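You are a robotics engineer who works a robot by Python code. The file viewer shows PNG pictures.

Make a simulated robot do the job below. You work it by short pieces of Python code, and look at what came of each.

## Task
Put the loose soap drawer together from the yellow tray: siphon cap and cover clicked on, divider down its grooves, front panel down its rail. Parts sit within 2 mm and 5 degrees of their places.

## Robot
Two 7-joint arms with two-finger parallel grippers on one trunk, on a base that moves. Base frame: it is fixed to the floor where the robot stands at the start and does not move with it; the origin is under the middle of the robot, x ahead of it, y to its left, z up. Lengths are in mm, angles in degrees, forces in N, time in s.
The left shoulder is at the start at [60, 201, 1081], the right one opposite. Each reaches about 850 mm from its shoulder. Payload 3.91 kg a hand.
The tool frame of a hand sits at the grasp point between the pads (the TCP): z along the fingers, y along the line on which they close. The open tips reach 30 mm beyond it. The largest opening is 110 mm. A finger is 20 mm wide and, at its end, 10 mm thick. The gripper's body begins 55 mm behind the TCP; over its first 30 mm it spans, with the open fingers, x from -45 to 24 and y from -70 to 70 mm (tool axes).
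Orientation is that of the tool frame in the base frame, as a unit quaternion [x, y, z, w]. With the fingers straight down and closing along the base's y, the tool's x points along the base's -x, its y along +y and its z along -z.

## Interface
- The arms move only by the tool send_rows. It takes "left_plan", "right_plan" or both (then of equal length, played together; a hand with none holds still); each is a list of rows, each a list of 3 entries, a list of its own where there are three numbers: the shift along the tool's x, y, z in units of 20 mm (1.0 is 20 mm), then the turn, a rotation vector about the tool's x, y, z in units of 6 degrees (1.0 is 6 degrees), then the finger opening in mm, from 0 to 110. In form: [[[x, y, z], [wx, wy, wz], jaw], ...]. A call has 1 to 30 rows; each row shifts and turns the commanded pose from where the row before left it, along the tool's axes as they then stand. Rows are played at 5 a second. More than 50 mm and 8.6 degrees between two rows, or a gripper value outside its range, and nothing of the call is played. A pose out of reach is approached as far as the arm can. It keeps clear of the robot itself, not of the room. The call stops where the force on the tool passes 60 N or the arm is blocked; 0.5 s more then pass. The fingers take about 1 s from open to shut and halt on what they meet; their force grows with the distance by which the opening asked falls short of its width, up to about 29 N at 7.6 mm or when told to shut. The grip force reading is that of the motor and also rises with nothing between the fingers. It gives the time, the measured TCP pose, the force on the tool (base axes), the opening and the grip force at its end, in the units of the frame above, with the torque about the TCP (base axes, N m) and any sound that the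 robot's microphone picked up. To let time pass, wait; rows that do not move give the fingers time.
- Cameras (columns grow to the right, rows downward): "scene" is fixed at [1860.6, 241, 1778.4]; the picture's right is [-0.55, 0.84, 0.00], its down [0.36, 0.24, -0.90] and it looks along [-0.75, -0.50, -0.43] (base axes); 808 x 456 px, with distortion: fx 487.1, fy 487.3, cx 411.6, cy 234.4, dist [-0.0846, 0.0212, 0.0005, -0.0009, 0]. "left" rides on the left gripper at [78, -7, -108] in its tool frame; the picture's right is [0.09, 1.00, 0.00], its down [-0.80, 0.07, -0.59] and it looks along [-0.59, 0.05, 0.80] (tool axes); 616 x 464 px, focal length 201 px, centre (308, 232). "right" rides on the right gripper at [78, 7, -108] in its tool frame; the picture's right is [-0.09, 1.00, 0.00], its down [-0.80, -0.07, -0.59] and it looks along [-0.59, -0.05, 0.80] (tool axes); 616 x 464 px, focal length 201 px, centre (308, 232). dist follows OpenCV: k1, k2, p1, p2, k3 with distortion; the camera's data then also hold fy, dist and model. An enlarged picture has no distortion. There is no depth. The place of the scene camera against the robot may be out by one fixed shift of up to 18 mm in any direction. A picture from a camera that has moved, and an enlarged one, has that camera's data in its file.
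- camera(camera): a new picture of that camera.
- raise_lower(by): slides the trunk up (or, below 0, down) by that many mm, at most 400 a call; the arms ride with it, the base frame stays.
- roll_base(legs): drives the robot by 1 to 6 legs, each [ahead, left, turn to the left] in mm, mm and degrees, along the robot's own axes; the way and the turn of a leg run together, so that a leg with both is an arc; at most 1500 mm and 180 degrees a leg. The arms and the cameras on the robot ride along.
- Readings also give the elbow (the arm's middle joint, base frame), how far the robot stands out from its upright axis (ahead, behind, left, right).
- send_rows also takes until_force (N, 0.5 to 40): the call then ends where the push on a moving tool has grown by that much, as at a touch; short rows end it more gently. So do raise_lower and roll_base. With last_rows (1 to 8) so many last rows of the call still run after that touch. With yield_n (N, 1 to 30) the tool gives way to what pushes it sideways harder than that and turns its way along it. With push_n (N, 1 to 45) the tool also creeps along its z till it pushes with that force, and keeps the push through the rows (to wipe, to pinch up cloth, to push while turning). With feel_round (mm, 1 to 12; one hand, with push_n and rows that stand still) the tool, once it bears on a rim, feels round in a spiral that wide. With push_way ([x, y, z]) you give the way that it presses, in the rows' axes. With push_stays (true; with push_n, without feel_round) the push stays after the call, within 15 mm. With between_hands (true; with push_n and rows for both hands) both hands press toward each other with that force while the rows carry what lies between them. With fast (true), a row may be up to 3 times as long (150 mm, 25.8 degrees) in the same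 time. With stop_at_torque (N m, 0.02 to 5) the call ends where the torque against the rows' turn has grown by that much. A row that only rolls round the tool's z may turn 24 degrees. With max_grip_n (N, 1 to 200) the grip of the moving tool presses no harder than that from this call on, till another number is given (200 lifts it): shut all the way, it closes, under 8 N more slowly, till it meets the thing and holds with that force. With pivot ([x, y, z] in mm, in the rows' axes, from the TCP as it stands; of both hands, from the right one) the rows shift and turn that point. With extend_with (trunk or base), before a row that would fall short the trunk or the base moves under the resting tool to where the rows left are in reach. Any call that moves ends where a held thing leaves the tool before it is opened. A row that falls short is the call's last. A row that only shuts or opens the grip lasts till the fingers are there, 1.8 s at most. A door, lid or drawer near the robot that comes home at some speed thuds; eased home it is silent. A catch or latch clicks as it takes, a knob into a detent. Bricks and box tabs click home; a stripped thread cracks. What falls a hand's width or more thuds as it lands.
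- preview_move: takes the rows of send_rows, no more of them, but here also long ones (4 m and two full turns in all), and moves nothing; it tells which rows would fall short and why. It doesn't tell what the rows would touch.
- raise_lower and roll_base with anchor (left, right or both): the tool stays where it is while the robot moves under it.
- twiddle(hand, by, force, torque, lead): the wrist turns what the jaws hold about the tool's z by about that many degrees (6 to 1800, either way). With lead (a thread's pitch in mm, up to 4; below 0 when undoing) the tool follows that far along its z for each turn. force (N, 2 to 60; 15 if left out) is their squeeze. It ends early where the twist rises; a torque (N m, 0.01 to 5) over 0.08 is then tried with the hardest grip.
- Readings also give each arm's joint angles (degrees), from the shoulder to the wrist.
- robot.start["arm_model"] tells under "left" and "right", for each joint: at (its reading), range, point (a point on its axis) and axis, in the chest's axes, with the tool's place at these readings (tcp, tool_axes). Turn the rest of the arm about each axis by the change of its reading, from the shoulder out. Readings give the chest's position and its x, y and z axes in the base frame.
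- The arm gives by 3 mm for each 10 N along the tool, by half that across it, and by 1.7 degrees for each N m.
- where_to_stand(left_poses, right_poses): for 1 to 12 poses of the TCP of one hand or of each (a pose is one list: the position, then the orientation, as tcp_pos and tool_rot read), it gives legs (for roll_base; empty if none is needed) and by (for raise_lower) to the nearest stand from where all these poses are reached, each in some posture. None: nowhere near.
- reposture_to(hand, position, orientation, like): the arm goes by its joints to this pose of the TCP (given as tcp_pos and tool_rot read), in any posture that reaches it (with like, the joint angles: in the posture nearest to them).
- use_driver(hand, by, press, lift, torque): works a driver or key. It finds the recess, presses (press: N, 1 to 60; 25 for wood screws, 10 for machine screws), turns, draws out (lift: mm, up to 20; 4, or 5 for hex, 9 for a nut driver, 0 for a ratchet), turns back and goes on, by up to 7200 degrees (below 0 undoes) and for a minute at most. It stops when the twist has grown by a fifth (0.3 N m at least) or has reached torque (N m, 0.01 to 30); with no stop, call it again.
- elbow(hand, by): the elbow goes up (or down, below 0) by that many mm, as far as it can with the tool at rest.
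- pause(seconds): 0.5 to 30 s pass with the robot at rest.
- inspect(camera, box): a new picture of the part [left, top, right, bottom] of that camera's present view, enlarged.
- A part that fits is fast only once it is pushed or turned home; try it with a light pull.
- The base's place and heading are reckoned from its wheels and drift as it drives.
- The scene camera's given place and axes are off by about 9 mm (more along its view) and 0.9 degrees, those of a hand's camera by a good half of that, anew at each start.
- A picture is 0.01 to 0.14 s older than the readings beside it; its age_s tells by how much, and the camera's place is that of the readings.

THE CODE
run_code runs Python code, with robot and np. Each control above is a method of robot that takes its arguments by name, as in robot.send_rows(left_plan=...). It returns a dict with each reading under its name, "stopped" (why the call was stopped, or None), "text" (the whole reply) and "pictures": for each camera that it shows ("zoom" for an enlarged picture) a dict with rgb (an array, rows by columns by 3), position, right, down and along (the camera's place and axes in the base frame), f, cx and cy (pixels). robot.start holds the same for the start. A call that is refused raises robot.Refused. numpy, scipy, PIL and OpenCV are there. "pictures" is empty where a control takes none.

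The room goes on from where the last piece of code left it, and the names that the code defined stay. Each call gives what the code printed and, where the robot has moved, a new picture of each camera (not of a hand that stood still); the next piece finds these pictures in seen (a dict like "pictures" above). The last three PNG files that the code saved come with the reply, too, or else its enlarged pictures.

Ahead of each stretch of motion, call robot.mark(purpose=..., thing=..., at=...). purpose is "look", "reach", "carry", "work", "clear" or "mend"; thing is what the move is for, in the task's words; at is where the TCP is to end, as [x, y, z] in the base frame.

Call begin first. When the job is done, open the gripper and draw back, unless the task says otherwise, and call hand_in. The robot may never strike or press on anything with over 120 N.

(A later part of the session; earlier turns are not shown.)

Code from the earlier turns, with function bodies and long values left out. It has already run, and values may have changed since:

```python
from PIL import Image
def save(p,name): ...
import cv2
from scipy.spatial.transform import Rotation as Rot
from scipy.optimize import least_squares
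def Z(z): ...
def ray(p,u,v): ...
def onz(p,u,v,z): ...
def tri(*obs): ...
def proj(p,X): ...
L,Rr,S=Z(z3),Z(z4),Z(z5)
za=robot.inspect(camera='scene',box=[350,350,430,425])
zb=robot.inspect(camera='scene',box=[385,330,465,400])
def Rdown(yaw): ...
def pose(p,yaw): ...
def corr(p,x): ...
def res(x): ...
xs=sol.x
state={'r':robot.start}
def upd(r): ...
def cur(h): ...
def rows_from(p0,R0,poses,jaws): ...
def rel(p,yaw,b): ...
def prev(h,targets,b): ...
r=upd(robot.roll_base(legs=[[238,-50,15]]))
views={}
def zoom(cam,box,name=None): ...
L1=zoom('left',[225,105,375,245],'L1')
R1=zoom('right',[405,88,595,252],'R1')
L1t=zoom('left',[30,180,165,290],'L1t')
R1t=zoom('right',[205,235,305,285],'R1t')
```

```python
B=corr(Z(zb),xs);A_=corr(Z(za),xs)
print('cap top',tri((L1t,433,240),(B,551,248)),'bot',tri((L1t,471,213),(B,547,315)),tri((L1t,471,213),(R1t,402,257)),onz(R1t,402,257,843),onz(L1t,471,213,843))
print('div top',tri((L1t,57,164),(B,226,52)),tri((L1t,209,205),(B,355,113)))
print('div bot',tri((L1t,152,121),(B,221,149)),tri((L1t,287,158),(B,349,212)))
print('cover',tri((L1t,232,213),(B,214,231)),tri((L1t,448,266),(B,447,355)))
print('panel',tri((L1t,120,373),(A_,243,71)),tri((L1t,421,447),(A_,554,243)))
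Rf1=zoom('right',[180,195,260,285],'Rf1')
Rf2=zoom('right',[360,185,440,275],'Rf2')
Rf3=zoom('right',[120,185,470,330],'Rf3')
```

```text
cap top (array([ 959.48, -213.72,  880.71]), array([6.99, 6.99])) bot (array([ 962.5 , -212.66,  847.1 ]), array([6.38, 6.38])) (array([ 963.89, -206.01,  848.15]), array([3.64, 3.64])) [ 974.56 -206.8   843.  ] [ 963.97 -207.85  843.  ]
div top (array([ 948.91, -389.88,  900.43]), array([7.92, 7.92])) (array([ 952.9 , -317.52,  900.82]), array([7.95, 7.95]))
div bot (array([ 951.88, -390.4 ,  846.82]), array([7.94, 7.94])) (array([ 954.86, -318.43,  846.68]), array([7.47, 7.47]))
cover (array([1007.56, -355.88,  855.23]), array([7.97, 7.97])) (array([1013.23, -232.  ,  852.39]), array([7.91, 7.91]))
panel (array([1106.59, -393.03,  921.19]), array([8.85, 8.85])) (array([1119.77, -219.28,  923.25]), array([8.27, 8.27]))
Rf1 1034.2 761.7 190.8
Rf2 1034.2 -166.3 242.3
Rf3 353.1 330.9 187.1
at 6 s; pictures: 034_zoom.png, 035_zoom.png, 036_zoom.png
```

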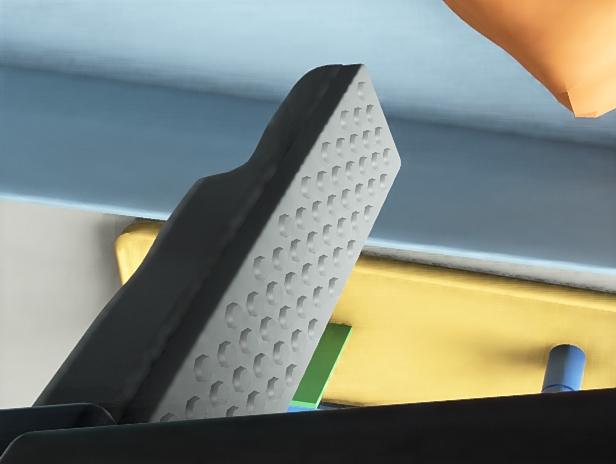

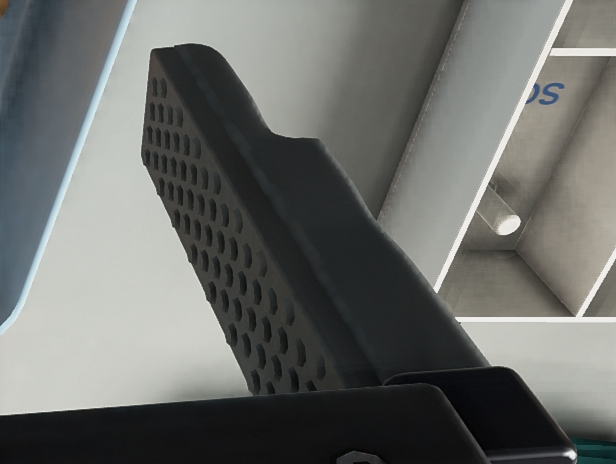

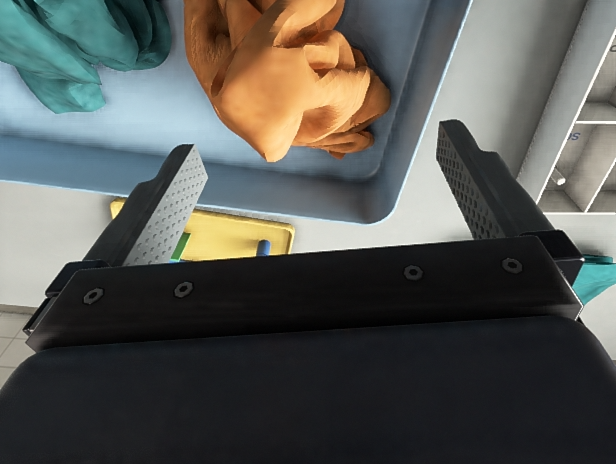

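```python
def intool(p):
    t,R=p['tcp'];q=dict(p)
    q['position']=R.inv().apply(np.array(p['position'])-t)
    for k in('right','down','along'): q[k]=R.inv().apply(p[k])
    return q
T1,T2=intool(Rf1),intool(Rf2)
print({k:np.round(T1[k],4).tolist() for k in('position','right','down','along')})
TL=intool(L1);print({k:np.round(TL[k],4).tolist() for k in('position','right','down','along')})
def ony(p,u,v,y):
    o,d=ray(p,u,v); return o+d*(y-o[1])/d[1]
print(proj(T1,[[10,-55.1,30],[-10,-55.1,30]]),proj(T2,[[10,55.1,30],[-10,55.1,30]]))
print(onz(T1,363,65,30),onz(T1,401,165,30),onz(T2,151,49,30),onz(T2,141,160,30))
Lf1=zoom('left',[190,180,270,260],'Lf1')
Lf2=zoom('left',[360,190,440,270],'Lf2')
```

```text
{'position': [77.9806, 5.2342, -107.2442], 'right': [-0.0888, 0.996, -0.0008], 'down': [-0.8001, -0.0718, -0.5957], 'along': [-0.5934, -0.0523, 0.8032]}
{'position': [78.778, -6.3058, -109.7], 'right': [0.0882, 0.9961, -0.001], 'down': [-0.8026, 0.0705, -0.5923], 'along': [-0.5899, 0.053, 0.8058]}
[[397.28  35.84]
 [434.49 146.88]] [[222.26  25.97]
 [204.91 145.57]]
[  5.63 -61.75  30.  ] [-12.99 -61.49  30.  ] [ 7.27 45.27 30.  ] [-11.77  45.48  30.  ]
Lf1 1163.5 760.4 301.6
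Lf2 1163.5 -225.6 243.6
at 6 s; pictures: 037_zoom.png, 038_zoom.png
```

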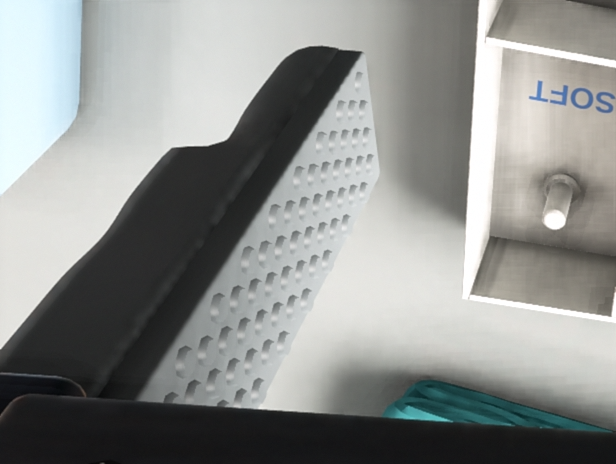

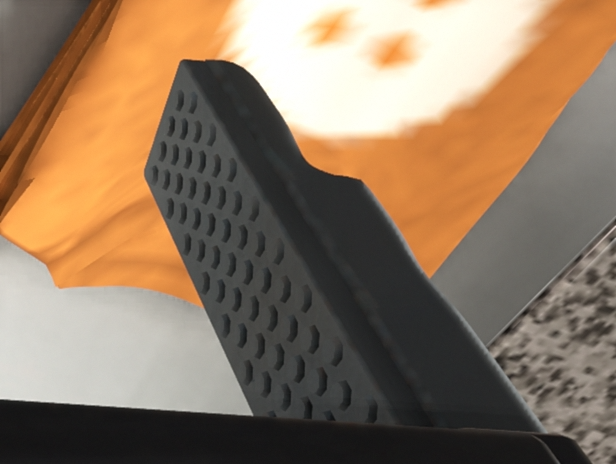

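```python
def orth(r,d,a):
    M=np.c_[r,d,a];U,_,Vt=np.linalg.svd(M);return Rot.from_matrix(U@Vt)
NOM={'right':(np.array([78,7,-108.]),orth([-0.0884,0.9961,0],[-0.8013,-0.0711,-0.594],[-0.5917,-0.0525,0.8045])),
     'left':(np.array([78,-7,-108.]),orth([0.0884,0.9961,0],[-0.8013,0.0711,-0.594],[-0.5917,0.0525,0.8045]))}
L['tcp']=(np.array(robot.start['left_tcp_pos']),Rot.from_quat(robot.start['left_tool_rot']));L['cam']='left'
Rr['tcp']=(np.array(robot.start['right_tcp_pos']),Rot.from_quat(robot.start['right_tool_rot']));Rr['cam']='right'
def toolpose(p):
    # mean of the TCP reading and the pose implied by the camera's data
    c,Rc=NOM[p['cam']];Rw=orth(p['right'],p['down'],p['along']);Rt=Rw*Rc.inv();t=np.array(p['position'])-Rt.apply(c)
    t2,R2=p['tcp'];Rm=Rt*Rot.from_rotvec((Rt.inv()*R2).as_rotvec()/2)
    return (t+t2)/2,Rm,t-t2,np.degrees((Rt.inv()*R2).as_rotvec())
for p in (L,Rr,L1,R1): print(toolpose(p)[2:],)
HE={'left':np.zeros(6),'right':np.zeros(6)}
def camtool(p,he=None):
    he=HE[p['cam']] if he is None else he
    c,Rc=NOM[p['cam']];M=(Rot.from_rotvec(np.radians(he[3:]))*Rc).as_matrix()
    return dict(position=c+he[:3],right=M[:,0],down=M[:,1],along=M[:,2],f=p['f'],cx=p['cx'],cy=p['cy'],rgb=p['rgb'])
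def camworld(p,he=None,dp=None):
    q=camtool(p,he)
    if 'tp' not in p: p['tp']=toolpose(p)[:2]
    t,R=p['tp']
    if dp is not None: t=t+dp[:3];R=Rot.from_rotvec(np.radians(dp[3:]))*R
    q['position']=t+R.apply(q['position'])
    for k in('right','down','along'): q[k]=R.apply(q[k])
    return q
def crop(p,pts,name,s=6,h=22):
    im=np.asarray(p['rgb']);tiles=[]
    for u,v in pts:
        M=np.array([[s,0,s*(h-u)],[0,s,s*(h-v)]],float)
        t=cv2.warpAffine(im,M,(2*h*s,2*h*s),flags=cv2.INTER_CUBIC).copy()
        cv2.drawMarker(t,(h*s,h*s),(255,0,0),cv2.MARKER_CROSS,14,1);tiles.append(t)
    return np.hstack(tiles)
def show(rows,name):
    w=max(r.shape[1] for r in rows)
    Image.fromarray(np.vstack([np.pad(r,((0,2),(0,w-r.shape[1]),(0,0))) for r in rows])).save(name)
def gam(p,g=0.6):
    q=dict(p);q['rgb']=(255*(np.asarray(p['rgb'])/255.)**g).astype(np.uint8);return q
show([np.hstack([crop(gam(Rf1),[(363,65),(401,165)],0),crop(gam(Rf2),[(151,49),(141,160)],0)]),np.hstack([crop(gam(Lf1),[(362,52),(380,174)],0),crop(gam(Lf2),[(181,60),(144,176)],0)])],'a.png')
```

```text
(array([-0.63, -0.6 , -0.05]), array([-0.03,  0.04, -0.03]))
(array([ 1.51, -0.84,  1.55]), array([ 0.01,  0.11, -0.04]))
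(array([-1.18,  0.49,  1.53]), array([ 0.05, -0.13, -0.01]))
(array([ 0.67, -1.62, -0.59]), array([ 0.04,  0.12, -0.03]))
at 6 s; pictures: a.png
```

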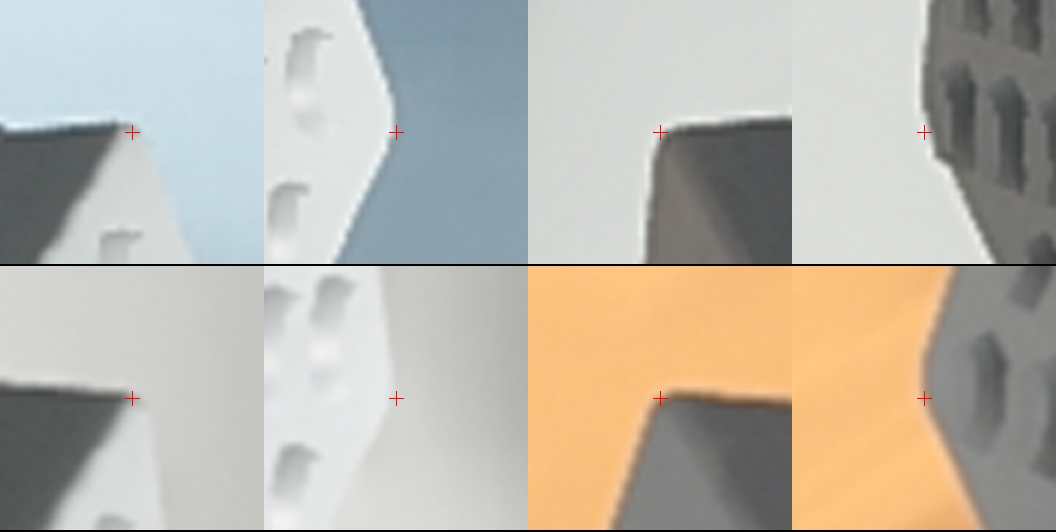

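```python
views.update(L0=L,R0=Rr,Rf1=Rf1,Rf2=Rf2,Lf1=Lf1,Lf2=Lf2)
for n in ('L0','R0'): views[n]['stand']=0;views[n]['grp']=n
for n in ('L1','L1a','L1b','L1t','Lf1','Lf2'): views[n]['stand']=1;views[n]['grp']='L1'
for n in ('R1','R1t','Rf1','Rf2'): views[n]['stand']=1;views[n]['grp']='R1'
# parameters: name -> [start, prior sigma]
PAR=dict(ox=[575,50],oy=[79,50],hd=[8.2,10],zt=[891,10],W=[143,10],Lg=[244,10],mv=[66,5],cu=[122,5],pu=[210,10],pv=[34,5],ph=[20,8],H=[52,5],t=[3,0.3],
 fw=[9.7,0.5],fz=[30,0.3],capx=[965,20],capy=[-208,20],capz=[880,10],trz=[843,5])
def dw(P,u,v,dz=0):
    a=np.radians(P['hd']);return np.array([P['ox']+u*np.cos(a)-v*np.sin(a),P['oy']+u*np.sin(a)+v*np.cos(a),P['zt']+dz])
PT={'c00':lambda P:dw(P,0,0),'c01':lambda P:dw(P,0,P['W']),'c11':lambda P:dw(P,P['Lg'],P['W']),'c10':lambda P:dw(P,P['Lg'],0),
'b00':lambda P:dw(P,0,0,-P['H']),'b01':lambda P:dw(P,0,P['W'],-P['H']),
'mid0':lambda P:dw(P,P['t'],P['mv']),'mid1':lambda P:dw(P,P['Lg']-P['t'],P['mv']),'cr1':lambda P:dw(P,P['cu'],P['mv']-P['t']/2),'cr0':lambda P:dw(P,P['cu'],P['t']),
'post':lambda P:dw(P,P['pu'],P['pv'],-P['ph']),'postb':lambda P:dw(P,P['pu'],P['pv'],-P['H']+P['t']),
'cap':lambda P:np.array([P['capx'],P['capy'],P['capz']]),'capb':lambda P:np.array([P['capx'],P['capy'],P['trz']])}
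OBS=[('L0',118,237,'c00',1.5),('L0',471,223,'c01',1.5),('L0',124,171,'b00',2),('L0',451,157,'b01',2),('L0',281,237,'mid0',1.5),
('R0',219,167,'c00',1.5),('R0',496,120,'c01',1.5),('R0',343,381,'c11',1.5),('R0',166,120,'b00',2),('R0',415,73,'b01',2),('R0',185,353,'post',1.5),
('L1',185,64,'c00',1.5),('L1',436,119,'c01',1.5),('L1',347,446,'c11',1.5),('L1a',120,407,'c10',2),('L1a',224,316,'post',2),('L1a',296,427,'mid1',2),('L1a',332,146,'cr1',2),('L1b',24,173,'c00',2),('L1b',568,292,'c01',2),('L1b',279,242,'mid0',2),
('R1',258,78,'c00',1.5),('R1',535,81,'c01',1.5),('R1',271,451,'c11',1.5),('R1',382,87,'mid0',1.5),('R1',193,67,'b00',2),('R1',160,302,'cr0',2),('Rf2',508,224,'post',1.5),
('L1t',433,240,'cap',2),('L1t',471,213,'capb',3),('R1t',402,257,'capb',3)]
TOBS=[('Rf1',363.5,64,(1,-1),110.2),('Rf1',401,163,(-1,-1),110.2),('Rf2',150.5,49,(1,1),110.2),('Rf2',141,158,(-1,1),110.2),
('Lf1',363,52,(1,-1),110.2),('Lf1',380,172,(-1,-1),110.2),('Lf2',181,59.5,(1,1),110.2),('Lf2',144,174,(-1,1),110.2)]
LOBS=[]  # (view,u,v,function giving two points of a line,sigma)
REF=1;DP={};ST={}
def solve(verbose=True):
    global P,DP,ST
    names=list(PAR);grps=sorted({views[o[0]]['grp'] for o in OBS+LOBS});sts=sorted({views[o[0]]['stand'] for o in OBS+LOBS}-{REF})
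    n=len(names)
    def unpack(x):
        P=dict(zip(names,x[:n]));he={'left':x[n:n+6],'right':x[n+6:n+12]};k=n+12
        dp={g:x[k+6*i:k+6*i+6] for i,g in enumerate(grps)};k+=6*len(grps)
        st={s:x[k+3*i:k+3*i+3] for i,s in enumerate(sts)};return P,he,dp,st
    def tost(X,s,st):
        if s==REF: return X
        d=st[s];a=np.radians(d[2]);c=np.array([700,0,0]);Y=X-c
        return c+np.array([Y[0]*np.cos(a)-Y[1]*np.sin(a)+d[0],Y[0]*np.sin(a)+Y[1]*np.cos(a)+d[1],Y[2]])
    def f(x):
        P,he,dp,st=unpack(x);r=[];cw={}
        for vn in {o[0] for o in OBS+LOBS}: p=views[vn];cw[vn]=camworld(p,he[p['cam']],dp[p['grp']])
        for vn,u,v,pt,s in OBS: r+=list((proj(cw[vn],tost(PT[pt](P),views[vn]['stand'],st))[0]-[u,v])/s)
        for vn,u,v,(sx,sy),j in TOBS:
            p=views[vn];r+=list((proj(camtool(p,he[p['cam']]),[sx*P['fw'],sy*j/2,P['fz']])[0]-[u,v])/1.5)
        for vn,u,v,fn,s in LOBS:
            a,b=proj(cw[vn],np.array([tost(X,views[vn]['stand'],st) for X in fn(P)]));d=(b-a)/np.linalg.norm(b-a);r.append(((u-a[0])*d[1]-(v-a[1])*d[0])/s)
        r+=[(P[k]-PAR[k][0])/PAR[k][1] for k in names]
        for h in he: r+=list(he[h]/[4,4,4,.45,.45,.45])
        for g in dp: r+=list(dp[g]/[.6,.6,.6,.06,.06,.06])
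        for s in st: r+=list(st[s]/([8,8,.7] if s==0 else [50,50,4]))
        return np.array(r)
    x0=np.r_[[globals().get('P',{}).get(k,PAR[k][0]) for k in names],HE['left'],HE['right'],np.zeros(6*len(grps)+3*len(sts))]
    sol=least_squares(f,x0,loss='soft_l1',f_scale=2);P,he,DP,ST=unpack(sol.x);HE.update(he)
    sd=np.sqrt(np.diag(np.linalg.inv(sol.jac.T@sol.jac)))
    if verbose:
        print(' '.join(f'{k}={P[k]:.1f}({sd[i]:.1f})' for i,k in enumerate(names)));print('HE',HE,sd[n:n+12]);print('ST',ST);print({g:np.round(d[:3],1).tolist() for g,d in DP.items()})
        rr=sol.fun[:2*len(OBS+TOBS)].reshape(-1,2);print('big',[(o[0],o[3],np.round(e,1).tolist()) for o,e in zip(OBS+TOBS,rr) if np.abs(e).max()>1.5],'rms',rr.std())
    return sol
sol=solve();print('post',PT['post'](P))
T2=camtool(Rf2)
def onx(p,u,v,x):
    o,d=ray(p,u,v); return o+d*(x-o[0])/d[0]
print('finger profile',[onx(T2,u,v,10) for u,v in [(205,45),(245,90),(272,135),(320,139),(378,222),(485,365)]], 'pad edges',ony(T2,345,388,55.1),ony(T2,250,394,55.1))
```

```text
ox=571.9(1.1) oy=80.4(1.0) hd=8.4(0.2) zt=905.9(1.9) W=139.7(0.7) Lg=240.6(1.4) mv=64.7(0.5) cu=120.2(0.9) pu=205.5(1.3) pv=33.2(0.8) ph=19.1(1.2) H=49.5(0.8) t=3.1(0.2) fw=9.5(0.1) fz=30.1(0.3) capx=957.2(4.6) capy=-200.9(2.0) capz=887.4(4.3) trz=855.3(4.3)
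HE {'left': array([ 2.13, -2.14, -6.9 , -0.3 , -0.22, -0.22]), 'right': array([ 5.43,  5.49, -3.54, -0.65, -0.21,  0.37])} [0.56 0.73 0.53 0.2  0.21 0.14 0.49 0.56 0.51 0.16 0.18 0.12]
ST {0: array([ 0.48, -3.48, -0.55])}
{'L0': [0.1, -0.1, 0.1], 'L1': [-0.3, 0.4, -0.2], 'R0': [-0.1, 0.1, 0.1], 'R1': [0.3, -0.4, -0.2]}
big [] rms 0.47810530024337383
post [770.32 143.31 886.84]
finger profile [array([10.  , 62.76, 29.19]), array([10.  , 63.99, 14.91]), array([10.  , 63.49,  2.89]), array([10.  , 68.83,  0.98]), array([ 10.  ,  68.36, -17.11]), array([ 10.  ,  68.36, -40.47])] pad edges [  9.28  55.1  -41.39] [-10.18  55.1  -22.8 ]
at 6 s; pictures: none, as the robot has not moved
```

```python
from scipy.interpolate import CubicSpline
from scipy.spatial.transform import Slerp
def curve(p0,R0,ctrl,R1,j0,j1,n=None,vmax=42,wmax=7.5,rot=(0,1),jw=(0,1)):
    """Bezier from p0 through control points (last is the end), eased in and out."""
    pts=np.array([p0]+[np.array(c,float) for c in ctrl]);from math import comb
    s=np.linspace(0,1,400);k=len(pts)-1
    Bz=sum(comb(k,i)*((s**i*(1-s)**(k-i))[:,None])*pts[i] for i in range(k+1))
    arc=np.r_[0,np.cumsum(np.linalg.norm(np.diff(Bz,axis=0),axis=1))];Lt=max(arc[-1],1e-6);rv=(R0.inv()*R1).as_rotvec()
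    def ease(t):
        a=0.25;v=1/(1-a);return np.where(t<a,v*t*t/(2*a),np.where(t>1-a,1-v*(1-t)**2/(2*a),v*(t-a/2)))
    def make(n):
        e=ease(np.arange(1,n+1)/n);ps=np.c_[[np.interp(e*Lt,arc,Bz[:,i]) for i in range(3)]].T if arc[-1]>1e-6 else np.tile(p0,(n,1))
        er=np.clip((e-rot[0])/(rot[1]-rot[0]),0,1);ej=np.clip((e-jw[0])/(jw[1]-jw[0]),0,1)
        return rows_from(p0,R0,[(p,R0*Rot.from_rotvec(rv*x)) for p,x in zip(ps,er)],j0+(j1-j0)*ej)
    if n: return make(n)
    for n in range(1,80):
        rows=make(n)
        if max(np.linalg.norm(r[0]) for r in rows)*20<=vmax and max(np.linalg.norm(r[1]) for r in rows)*6<=wmax: return rows
def brief(r,hs=('left','right')):
    for h in hs:
        p,R=cur(h);e=(R*Rdown(0).inv()).as_euler('zyx',degrees=True)
        print(h,p,'yaw/tilts',e,'F',r[h+'_force'],'T',r[h+'_wrist_torque'],'w',r[h+'_grip_width'],'gf',r[h+'_grasp_force'],'q',r[h+'_joint angles'])
    print('base',r['robot x, y, heading'],'chest',r['chest position'],'stopped',r['stopped'],'t',r['clock'])
    ex=[l for l in r['text'].split('\n') if not l.startswith(('clock','left_','right_','trunk tr','robot x','stands out','chest'))];print(ex)
robot.mark(purpose='reach',thing='siphon cap',at=[955,-201,990])
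pr,Rr_=cur('right');pl,Rl=cur('left')
rp=curve(pr,Rr_,[(850,-195,1100),(945,-201,1040),(955,-201,990)],Rdown(8.4),110,44)
lp=curve(pl,Rl,[(690,400,1070)],Rdown(14.5),110,44,n=len(rp))
print(len(rp),robot.preview_move(left_plan=lp,right_plan=rp)['text'])
r=upd(robot.send_rows(left_plan=lp,right_plan=rp));brief(r)
```

```text
11 every row is in reach
left [ 688.9  401.5 1069. ] yaw/tilts [14.36  0.47  0.06] F [-1.2, 0.0, -0.1] T [0.01, -0.01, 0.0] w 44.0 gf 0.0 q [-6.4, 32.6, -13.9, 71.3, -13.1, 75.5, -2.3]
right [ 953.3 -202.4  989.4] yaw/tilts [ 8.49  0.22 -0.13] F [0.2, -0.4, 0.4] T [0.01, -0.02, 0.01] w 44.0 gf 0.1 q [11.9, 57.6, 5.1, 36.0, -24.4, 83.7, -1.0]
base [235.9, -17.3, 14.7] chest [238.0, -17.5, 1081.1] stopped None t 10.5
["left joints allow a turn about the tool's z of: [180.0, -210.0]", "right joints allow a turn about the tool's z of: [180.0, -180.0]", 'stops so far: 1']
at 10 s; pictures: scene, right, left
```

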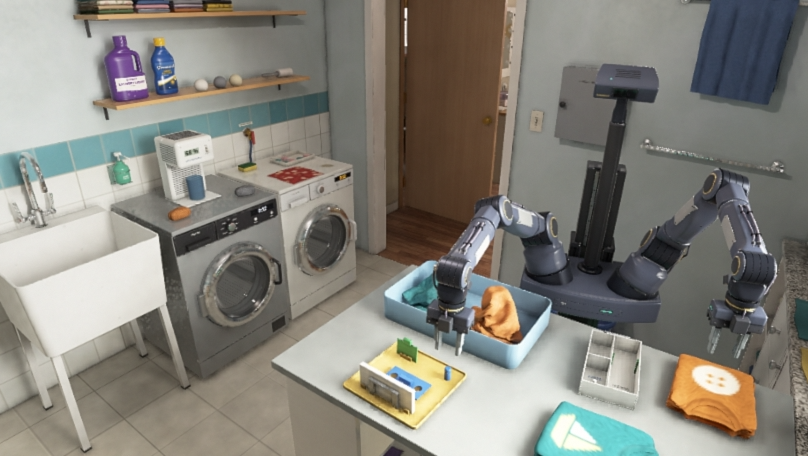

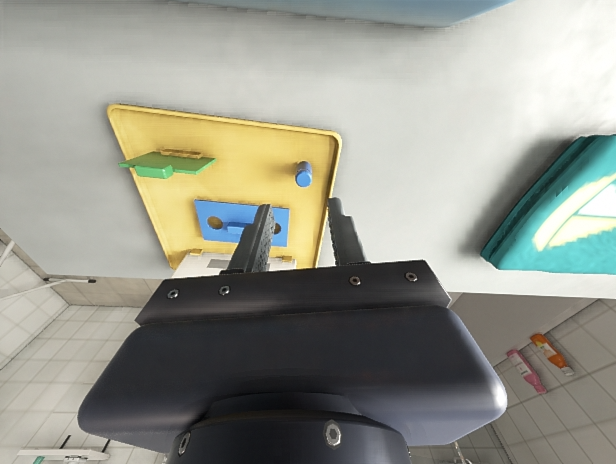

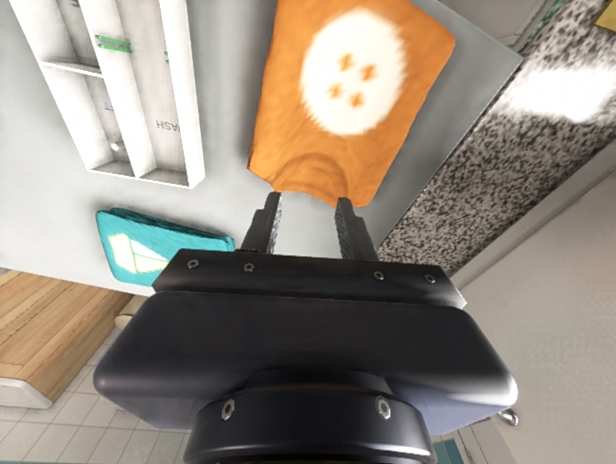

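```python
_zoom=zoom
def zoom(cam,box,name,grp=None,stand=None):
    z=_zoom(cam,box,name);z['grp']=grp or name[:2];z['stand']=STAND if stand is None else stand;return z
STAND=1
R2=zoom('right',[245,150,355,235],'R2')
R2t=zoom('right',[100,95,350,283],'R2t')
L2=zoom('left',[30,20,220,200],'L2')
```

```text
R2 1095.1 351.7 447.6
R2t 494.3 512.5 338.0
L2 517.1 779.7 546.5
at 10 s; pictures: 042_zoom.png, 043_zoom.png, 044_zoom.png
```

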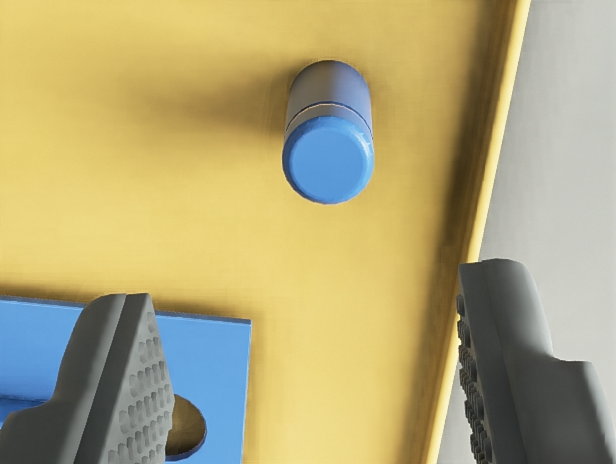

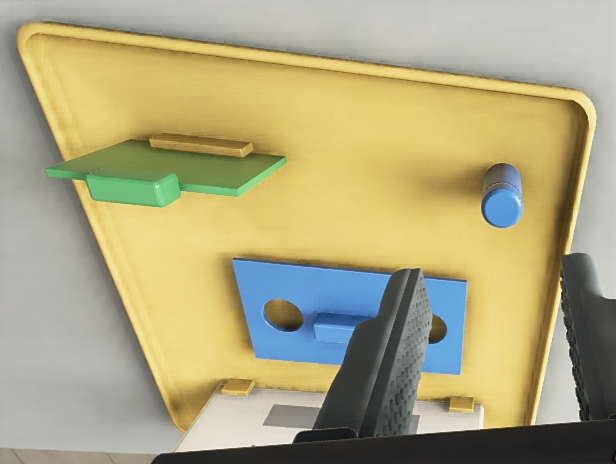

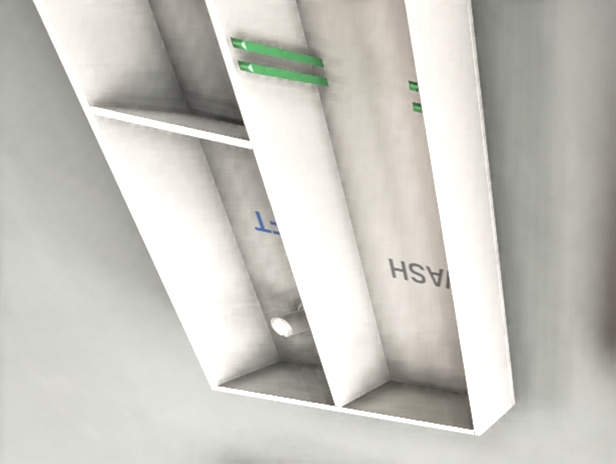

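```python
def freept(name,X,s=30):
    for k,x in zip('xyz',X): PAR[name+k]=[float(x),s]
    PT[name]=lambda P,n=name:np.array([P[n+'x'],P[n+'y'],P[n+'z']])
PAR['zt'][0]=905;PAR['trz']=[858,10];PAR['capz']=[892,10]
PAR.update(dvx=[945,30],dvy=[-345,30],dva=[-3,10],dvw=[72,5],dvh=[54,8],cvx=[1035,30],cvy=[-290,30],cva=[-3,10],cvl=[124,8],cvw=[68,8],cvz=[864,10])
def loc(x,y,a,u,v,z):
    a=np.radians(a);return np.array([x+u*np.cos(a)-v*np.sin(a),y+u*np.sin(a)+v*np.cos(a),z])
for n,sv,top in [('dt0',-1,1),('dt1',1,1),('db0',-1,0),('db1',1,0)]:
    PT[n]=lambda P,sv=sv,top=top:loc(P['dvx'],P['dvy'],P['dva'],-1.5,sv*P['dvw']/2,P['trz']+top*P['dvh'])
for n,su,sv in [('cv00',-1,-1),('cv01',-1,1),('cv11',1,1),('cv10',1,-1)]:
    PT[n]=lambda P,su=su,sv=sv:loc(P['cvx'],P['cvy'],P['cva'],su*P['cvw']/2,sv*P['cvl']/2,P['cvz'])
OBS+=[('R2',328,162,'cap',1.5),('R2',329,100,'capb',3),('L2',213,389,'c10',1.5),('L2',477,436,'c11',1.5),('L2',281,326,'post',1.5),('L2',338,406,'mid1',2),('L2',253,146,'cr1',2),
('L1t',58,163,'dt0',2),('L1t',208,203,'dt1',2),('L1t',152,121,'db0',2),('L1t',287,158,'db1',2),('R2t',47,170,'dt0',1.5),('R2t',238,188,'dt1',1.5),('R2t',132,139,'db0',1.5),('R2t',287,157,'db1',1.5),
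('L1t',232,213,'cv00',1.5),('L1t',448,266,'cv01',1.5),('L1t',456,334,'cv11',1.5),('L1t',253,285,'cv10',1.5),('R2t',232,259,'cv00',1.5),('R2t',467,282,'cv01',1.5),('R2t',461,375,'cv11',1.5),('R2t',255,359,'cv10',1.5),('R1t',144,220,'db1',3)]
TOBS+=[('R2',150,294,(1,-1),44),('R2',459,264,(1,1),44),('R2',174,399,(-1,-1),44)]
sol=solve();print('post',PT['post'](P))
def cw(p): return camworld(p,None,DP.get(p.get('grp')))
def overlay(p,segs,name,cam=None,s=2,col=(255,0,0)):
    c=cam or cw(p);im=cv2.resize(np.asarray(p['rgb']),None,fx=s,fy=s,interpolation=cv2.INTER_CUBIC).copy()
    for sg in segs:
        uv=(proj(c,np.array(sg))+0.0)*s
        cv2.polylines(im,[np.round(uv*16).astype(np.int32)],False,col,1,cv2.LINE_AA,4)
    Image.fromarray(im).save(name)
def circ(c,r,n=40):
    a=np.linspace(0,2*np.pi,n);return np.array(c)+np.c_[r*np.cos(a),r*np.sin(a),0*a]
overlay(R2,[circ(PT['cap'](P),6.5),circ(PT['cap'](P)-[0,0,2],8.5),circ(PT['capb'](P),8.5),circ(PT['cap'](P)-[0,0,11],8.5)],'a.png')
```

```text
ox=571.7(0.6) oy=79.0(0.7) hd=8.3(0.1) zt=906.5(1.0) W=139.1(0.5) Lg=239.9(0.7) mv=64.6(0.4) cu=120.1(0.6) pu=204.5(0.6) pv=32.9(0.5) ph=18.7(0.7) H=49.2(0.8) t=3.1(0.2) fw=9.4(0.1) fz=30.1(0.3) capx=950.8(0.9) capy=-200.2(0.6) capz=896.6(1.6) trz=862.8(1.6) dvx=941.8(1.0) dvy=-336.7(1.2) dva=-3.4(0.8) dvw=69.4(0.7) dvh=50.8(0.8) cvx=1032.8(1.5) cvy=-280.4(1.1) cva=-3.4(0.4) cvl=122.7(0.9) cvw=66.4(1.0) cvz=869.1(1.8)
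HE {'left': array([ 1.91, -0.57, -7.27,  0.14, -0.1 , -0.01]), 'right': array([ 4.94,  5.76, -3.4 , -0.57, -0.11,  0.41])} [0.41 0.36 0.47 0.1  0.14 0.08 0.4  0.4  0.48 0.12 0.14 0.09]
ST {0: array([-0.56, -4.19, -0.41])}
{'L0': [0.1, 0.0, 0.0], 'L1': [-0.2, 0.7, -0.3], 'L2': [-0.1, -0.3, 0.4], 'R0': [-0.1, -0.0, 0.2], 'R1': [0.3, -0.5, -0.1], 'R2': [-0.0, 0.1, -0.2]}
big [('L1t', 'cap', [-0.1, 1.7]), ('L1t', 'db0', [-0.8, -1.6]), ('R2t', 'dt0', [0.8, 1.6]), ('R2t', 'dt1', [0.6, 2.8]), ('R2t', 'db1', [-0.4, -2.1]), ('L1t', 'cv01', [-0.4, 2.3]), ('R2', (1, 1), [-2.7, 0.7]), ('R2', (-1, -1), [1.7, 0.7])] rms 0.7402041997254141
post [769.35 141.04 887.82]
at 10 s; pictures: a.png
```

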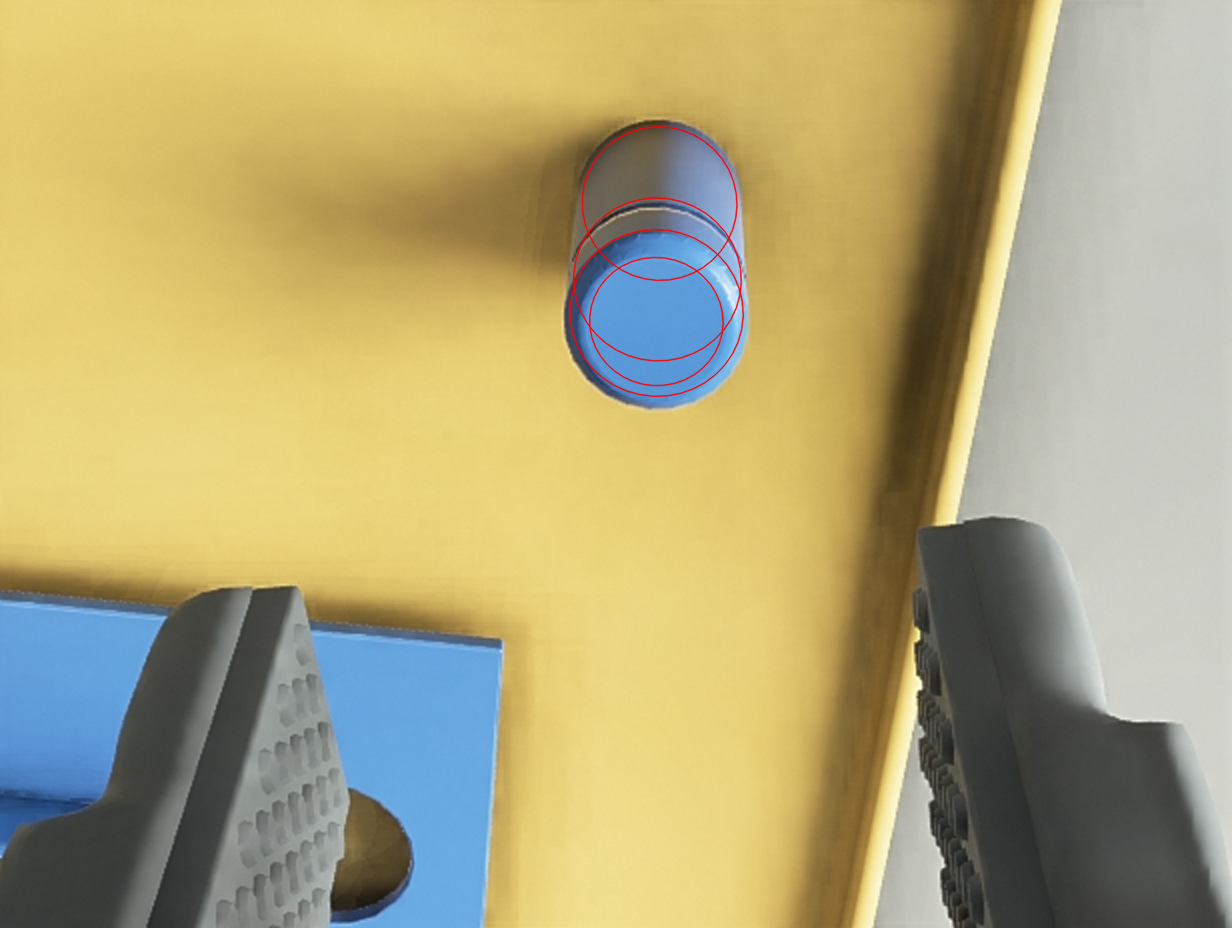

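```python
import inspect as _i
PAR['fo']=[0.5,0.7];PAR['fw']=[9.7,0.5]
def solve(verbose=True):
    global P,DP,ST
    names=list(PAR);grps=sorted({views[o[0]]['grp'] for o in OBS+LOBS});sts=sorted({views[o[0]]['stand'] for o in OBS+LOBS}-{REF})
    n=len(names)
    def unpack(x):
        P=dict(zip(names,x[:n]));he={'left':x[n:n+6],'right':x[n+6:n+12]};k=n+12
        dp={g:x[k+6*i:k+6*i+6] for i,g in enumerate(grps)};k+=6*len(grps)
        st={s:x[k+3*i:k+3*i+3] for i,s in enumerate(sts)};return P,he,dp,st
    def f(x):
        P,he,dp,st=unpack(x);r=[];cw={}
        for vn in {o[0] for o in OBS+LOBS}: p=views[vn];cw[vn]=camworld(p,he[p['cam']],dp[p['grp']])
        for vn,u,v,pt,s in OBS: r+=list((proj(cw[vn],tost(PT[pt](P),views[vn]['stand'],st))[0]-[u,v])/s)
        for vn,u,v,(sx,sy),j in TOBS:
            p=views[vn];r+=list((proj(camtool(p,he[p['cam']]),[sx*P['fw'],sy*(j/2+P['fo']),P['fz']])[0]-[u,v])/1.5)
        for vn,u,v,fn,s in LOBS:
            a,b=proj(cw[vn],np.array([tost(X,views[vn]['stand'],st) for X in fn(P)]));d=(b-a)/np.linalg.norm(b-a);r.append(((u-a[0])*d[1]-(v-a[1])*d[0])/s)
        r+=[(P[k]-PAR[k][0])/PAR[k][1] for k in names]
        for h in he: r+=list(he[h]/[4,4,4,.45,.45,.45])
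        for g in dp: r+=list(dp[g]/[.6,.6,.6,.06,.06,.06])
        for s in st: r+=list(st[s]/([8,8,.7] if s==0 else [50,50,4]))
        return np.array(r)
    x0=np.r_[[globals().get('P',{}).get(k,PAR[k][0]) for k in names],HE['left'],HE['right'],np.concatenate([DP.get(g,np.zeros(6)) for g in grps]),np.concatenate([ST.get(s,np.zeros(3)) for s in sts])]
    sol=least_squares(f,x0,loss='soft_l1',f_scale=2,max_nfev=15);P,he,DP,ST=unpack(sol.x);HE.update(he)
    sd=np.sqrt(np.diag(np.linalg.inv(sol.jac.T@sol.jac)))
    if verbose:
        print(' '.join(f'{k}={P[k]:.1f}({sd[i]:.1f})' for i,k in enumerate(names)));print('HE',HE,sd[n:n+12]);print('ST',ST);print({g:np.round(d[:3],1).tolist() for g,d in DP.items()})
        rr=sol.fun[:2*len(OBS+TOBS)].reshape(-1,2);print('big',[(o[0],o[3],np.round(e,1).tolist()) for o,e in zip(OBS+TOBS,rr) if np.abs(e).max()>1.8],'rms',rr.std())
    return sol
def tost(X,s,st=None):
    if s==REF: return X
    d=(ST if st is None else st)[s];a=np.radians(d[2]);c=np.array([700,0,0]);Y=X-c
    return c+np.array([Y[0]*np.cos(a)-Y[1]*np.sin(a)+d[0],Y[0]*np.sin(a)+Y[1]*np.cos(a)+d[1],Y[2]])
Lf3=zoom('left',[255,180,365,262],'Lf3','L2')
OBS=[o for o in OBS if o[3] not in('dt0','dt1')]
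sol=solve();print('post',PT['post'](P))
```

```text
Lf3 1123.4 296.8 293.6
ox=571.0(0.7) oy=78.9(0.7) hd=8.3(0.1) zt=908.4(1.2) W=139.1(0.5) Lg=239.9(0.7) mv=64.5(0.4) cu=120.1(0.6) pu=204.5(0.6) pv=33.0(0.5) ph=18.5(0.7) H=49.3(0.8) t=3.1(0.2) fw=9.6(0.1) fz=30.1(0.3) capx=950.1(1.0) capy=-200.3(0.6) capz=898.1(1.8) trz=864.4(1.8) dvx=942.5(1.1) dvy=-336.7(1.2) dva=-3.7(0.8) dvw=69.4(0.9) dvh=54.0(8.0) cvx=1032.2(1.7) cvy=-280.5(1.1) cva=-3.4(0.4) cvl=122.6(0.9) cvw=66.5(1.0) cvz=870.9(2.1) fo=0.6(0.2)
HE {'left': array([ 2.95, -0.73, -8.81,  0.12, -0.16, -0.03]), 'right': array([ 6.27,  5.83, -4.94, -0.57, -0.23,  0.4 ])} [0.54 0.37 0.77 0.11 0.15 0.08 0.57 0.39 0.82 0.12 0.14 0.09]
ST {0: array([-0.47, -3.93, -0.4 ])}
{'L0': [0.1, 0.1, 0.1], 'L1': [-0.2, 0.7, -0.2], 'L2': [-0.0, -0.3, 0.4], 'R0': [-0.1, -0.1, 0.0], 'R1': [0.2, -0.5, -0.1], 'R2': [0.0, 0.1, -0.2]}
big [('L1t', 'cv01', [-0.4, 2.1])] rms 0.5347041591574109
post [768.62 141.03 889.88]
at 10 s; pictures: 045_zoom.png
```

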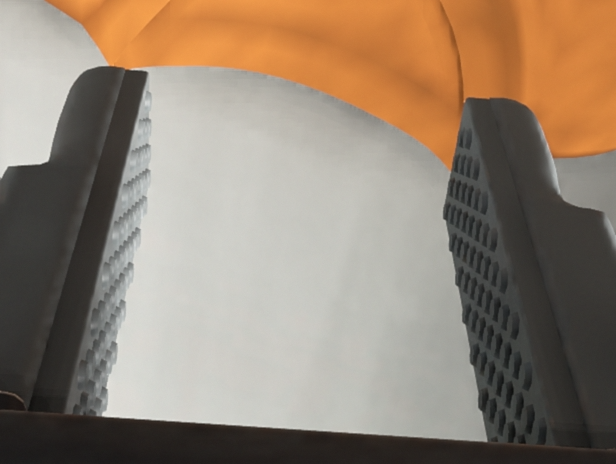

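```python
TOBS+=[('Lf3',148,71,(1,-1),44),('Lf3',466,97.5,(1,1),44)]
def best(h,view=None):
    if view is not None:
        t,R=toolpose(view)[:2];dp=DP.get(view['grp'],np.zeros(6));return t+dp[:3],Rot.from_rotvec(np.radians(dp[3:]))*R
    pic=state['r']['pictures'].get(h)
    if pic is None: pic=robot.camera(camera=h)['pictures'][h]
    p=dict(pic);p['cam']=h;p['tcp']=cur(h);return toolpose(p)[:2]
robot.mark(purpose='reach',thing='siphon cap',at=[950,-200,913])
p0,R0=best('right',R2)
rp=curve(p0,R0,[(950.1,-200.3,960),(950.1,-200.3,913)],Rdown(8.3),44,32,vmax=22)
r=upd(robot.send_rows(right_plan=rp));brief(r,['right'])
R3=zoom('right',[245,160,355,262],'R3')
overlay(R3,[circ(PT['cap'](P),7),circ(PT['cap'](P)-[0,0,2],9),circ(PT['capb'](P),9),circ(PT['cap'](P)-[0,0,11],9)],'a.png')
```

```text
right [ 950.7 -199.8  929.8] yaw/tilts [ 8.26 -0.54 -1.11] F [-3.0, 2.9, 33.0] T [-0.81, 0.19, 0.0] w 31.2 gf 0.0 q [13.1, 60.8, 3.8, 41.0, -25.0, 75.1, 0.7]
base [235.9, -17.3, 14.7] chest [234.2, -17.8, 1080.7] stopped None t 12.6
["right joints allow a turn about the tool's z of: [180.0, -180.0]", 'stops so far: 1']
R3 912.6 344.4 327.5
at 13 s; pictures: scene, right, a.png
```

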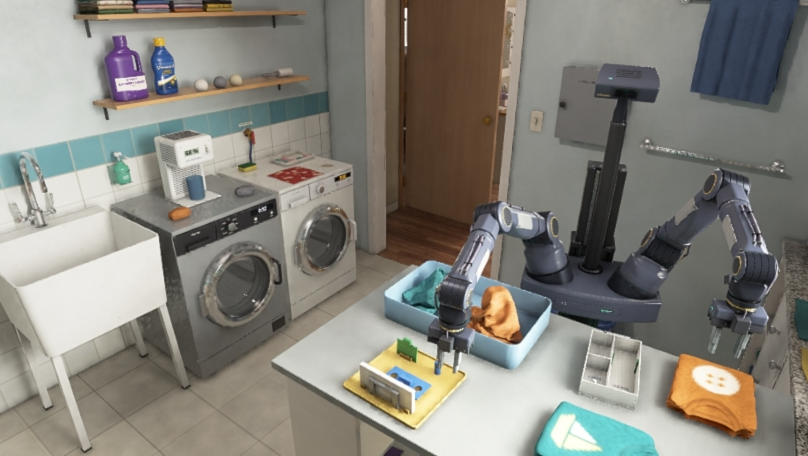

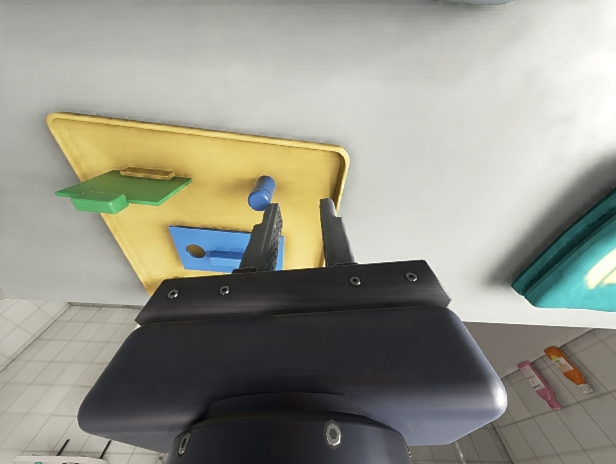

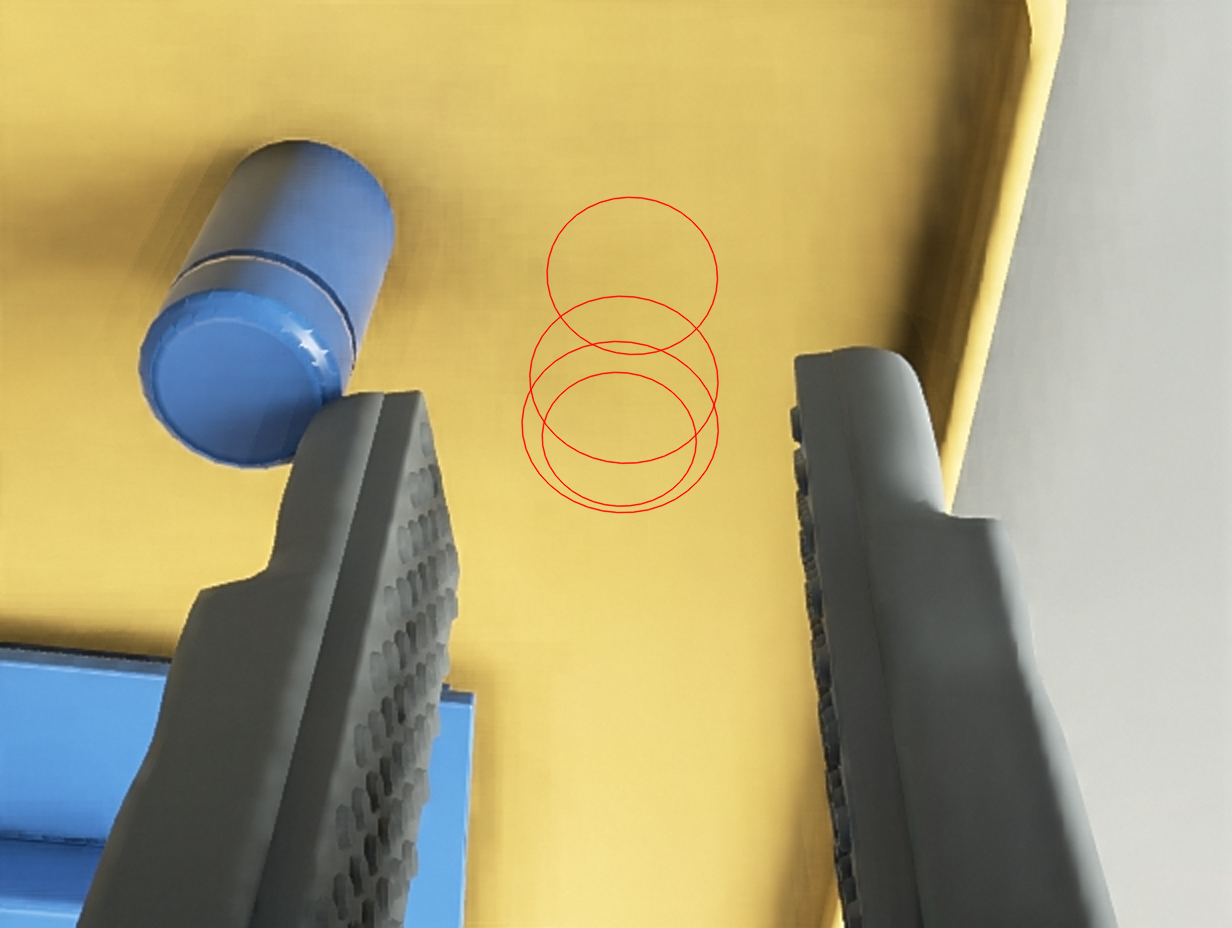

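```python
print(r['text'])
R3t=zoom('right',[40,80,370,300],'R3t')
overlay(R3t,[[PT[n](P) for n in('cv00','cv01','cv11','cv10','cv00')],[PT[n](P) for n in('db0','db1','dt1','dt0','db0')],circ(PT['capb'](P),9)],'a.png')
s3=zoom('scene',[385,300,495,420],'s3');save(s3,'b.png')
print(rp)
```

```text
clock: 12.6
left_tcp_pos: [687.8, 402.9, 1070.3]
left_tool_rot: [-0.125, 0.992, -0.001, -0.003]
left_force: [-0.2, -0.5, 0.6]
left_wrist_torque: [0.0, 0.0, 0.0]
left_grip_width: 44.0
left_grasp_force: 0.2
left_joint angles: [-6.2, 33.0, -13.9, 70.8, -13.0, 75.7, -2.4]
left_elbow: [398.0, 310.9, 1354.2]
right_tcp_pos: [950.7, -199.8, 929.8]
right_tool_rot: [-0.072, 0.997, -0.01, 0.004]
right_force: [-3.0, 2.9, 33.0]
right_wrist_torque: [-0.81, 0.19, 0.0]
right_grip_width: 31.2
right_grasp_force: 0.0
right_joint angles: [13.1, 60.8, 3.8, 41.0, -25.0, 75.1, 0.7]
right_elbow: [652.6, -244.6, 1216.8]
right joints allow a turn about the tool's z of: [180.0, -180.0]
trunk travel left (down, up): [-525.0, 65.0]
robot x, y, heading: [235.9, -17.3, 14.7]
stands out: [695.0, 287.0, 350.0, 412.0]
chest position: [234.2, -17.8, 1080.7]
chest axes: [[0.9681, 0.2506, -0.0001], [-0.2506, 0.9681, -0.0015], [-0.0003, 0.0015, 1.0]]
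stops so far: 1
R3t 374.5 500.3 310.4
s3 1811.1 296.4 -244.4
[[[0.03005309844768565, 0.0278847953280281, 0.4088043622781391], [-0.002672500752265219, -0.00296910261819979, 0.002907790883553359], 42.72], [[0.05047226138837387, 0.047857752392768835, 0.9990000292273049], [-0.0065142205836464795, -0.007237187631861983, 0.007087740278661558], 39.6], [[0.027931862952258985, 0.027246708390543772, 1.0263850590196268], [-0.006681251880663049, -0.007422756545499478, 0.007269477208883699], 36.4], [[0.010867354563451679, 0.011170004208389, 1.0013412105605568], [-0.006514220583646476, -0.0072371876318619854, 0.007087740278662352], 33.28], [[0.0008774922542077639, 0.0009731830150598662, 0.41085984006638643], [-0.0026725007522652214, -0.002969102618199786, 0.002907790883553359], 32.0]]
at 13 s; pictures: a.png, b.png
```

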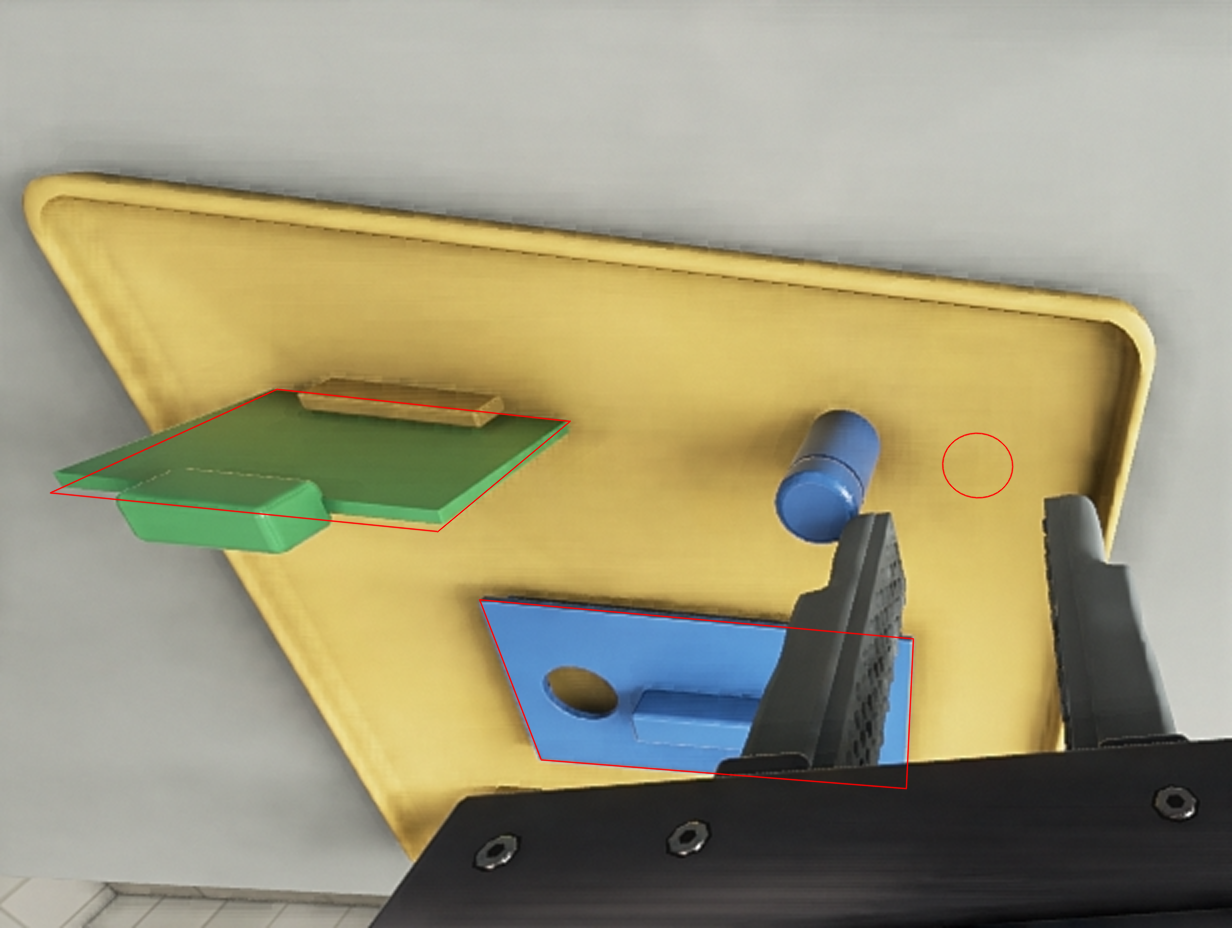

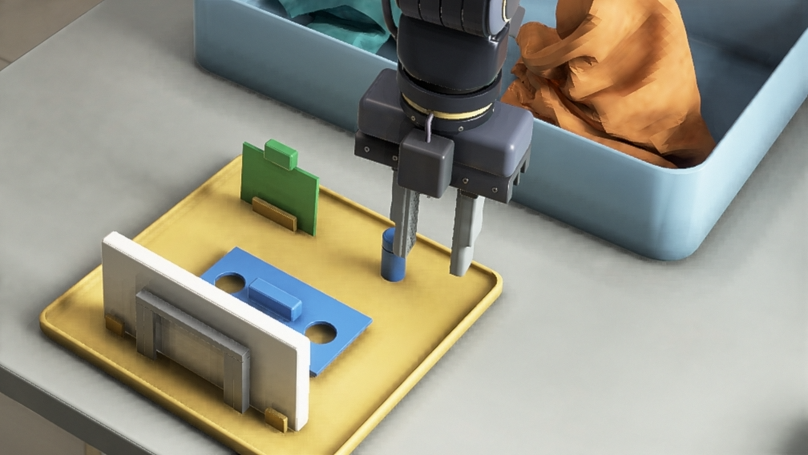

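```python
c=cw(R3);newcap=onz(c,113,195,898.5);print(newcap,onz(c,156,110,864.4))
robot.mark(purpose='mend',thing='siphon cap',at=[float(newcap[0]),float(newcap[1]),945])
# the commanded pose still lies at the end of the last rows
pc=np.array([950.1,-200.3,913]);Rc=Rdown(8.3)
ps=[(950.1,-200.3,921),(950.1,-200.3,933),(950.1,-200.5,944),(949.5,-207,950),(newcap[0]+1,newcap[1]+13,951),(newcap[0],newcap[1]+3,949),(newcap[0],newcap[1],945)]
r=upd(robot.send_rows(right_plan=rows_from(pc,Rc,[(p,Rc) for p in ps],[32,32,32,38,44,44,44])));brief(r,['right'])
R4=zoom('right',[245,160,355,262],'R4');save(R4,'a.png')
```

```text
[ 946.54 -235.36  898.5 ] [ 945.33 -233.57  864.4 ]
right [ 947.9 -235.9  944.7] yaw/tilts [ 8.15 -0.2   0.36] F [0.2, 0.1, -0.4] T [0.01, -0.01, 0.0] w 43.6 gf 0.0 q [16.6, 57.3, 4.4, 42.3, -23.4, 76.0, -3.4]
base [235.9, -17.3, 14.7] chest [238.1, -18.2, 1080.9] stopped None t 14.4
["right joints allow a turn about the tool's z of: [190.0, -180.0]", 'stops so far: 1']
R4 912.6 344.4 327.5
at 14 s; pictures: scene, right, a.png
```

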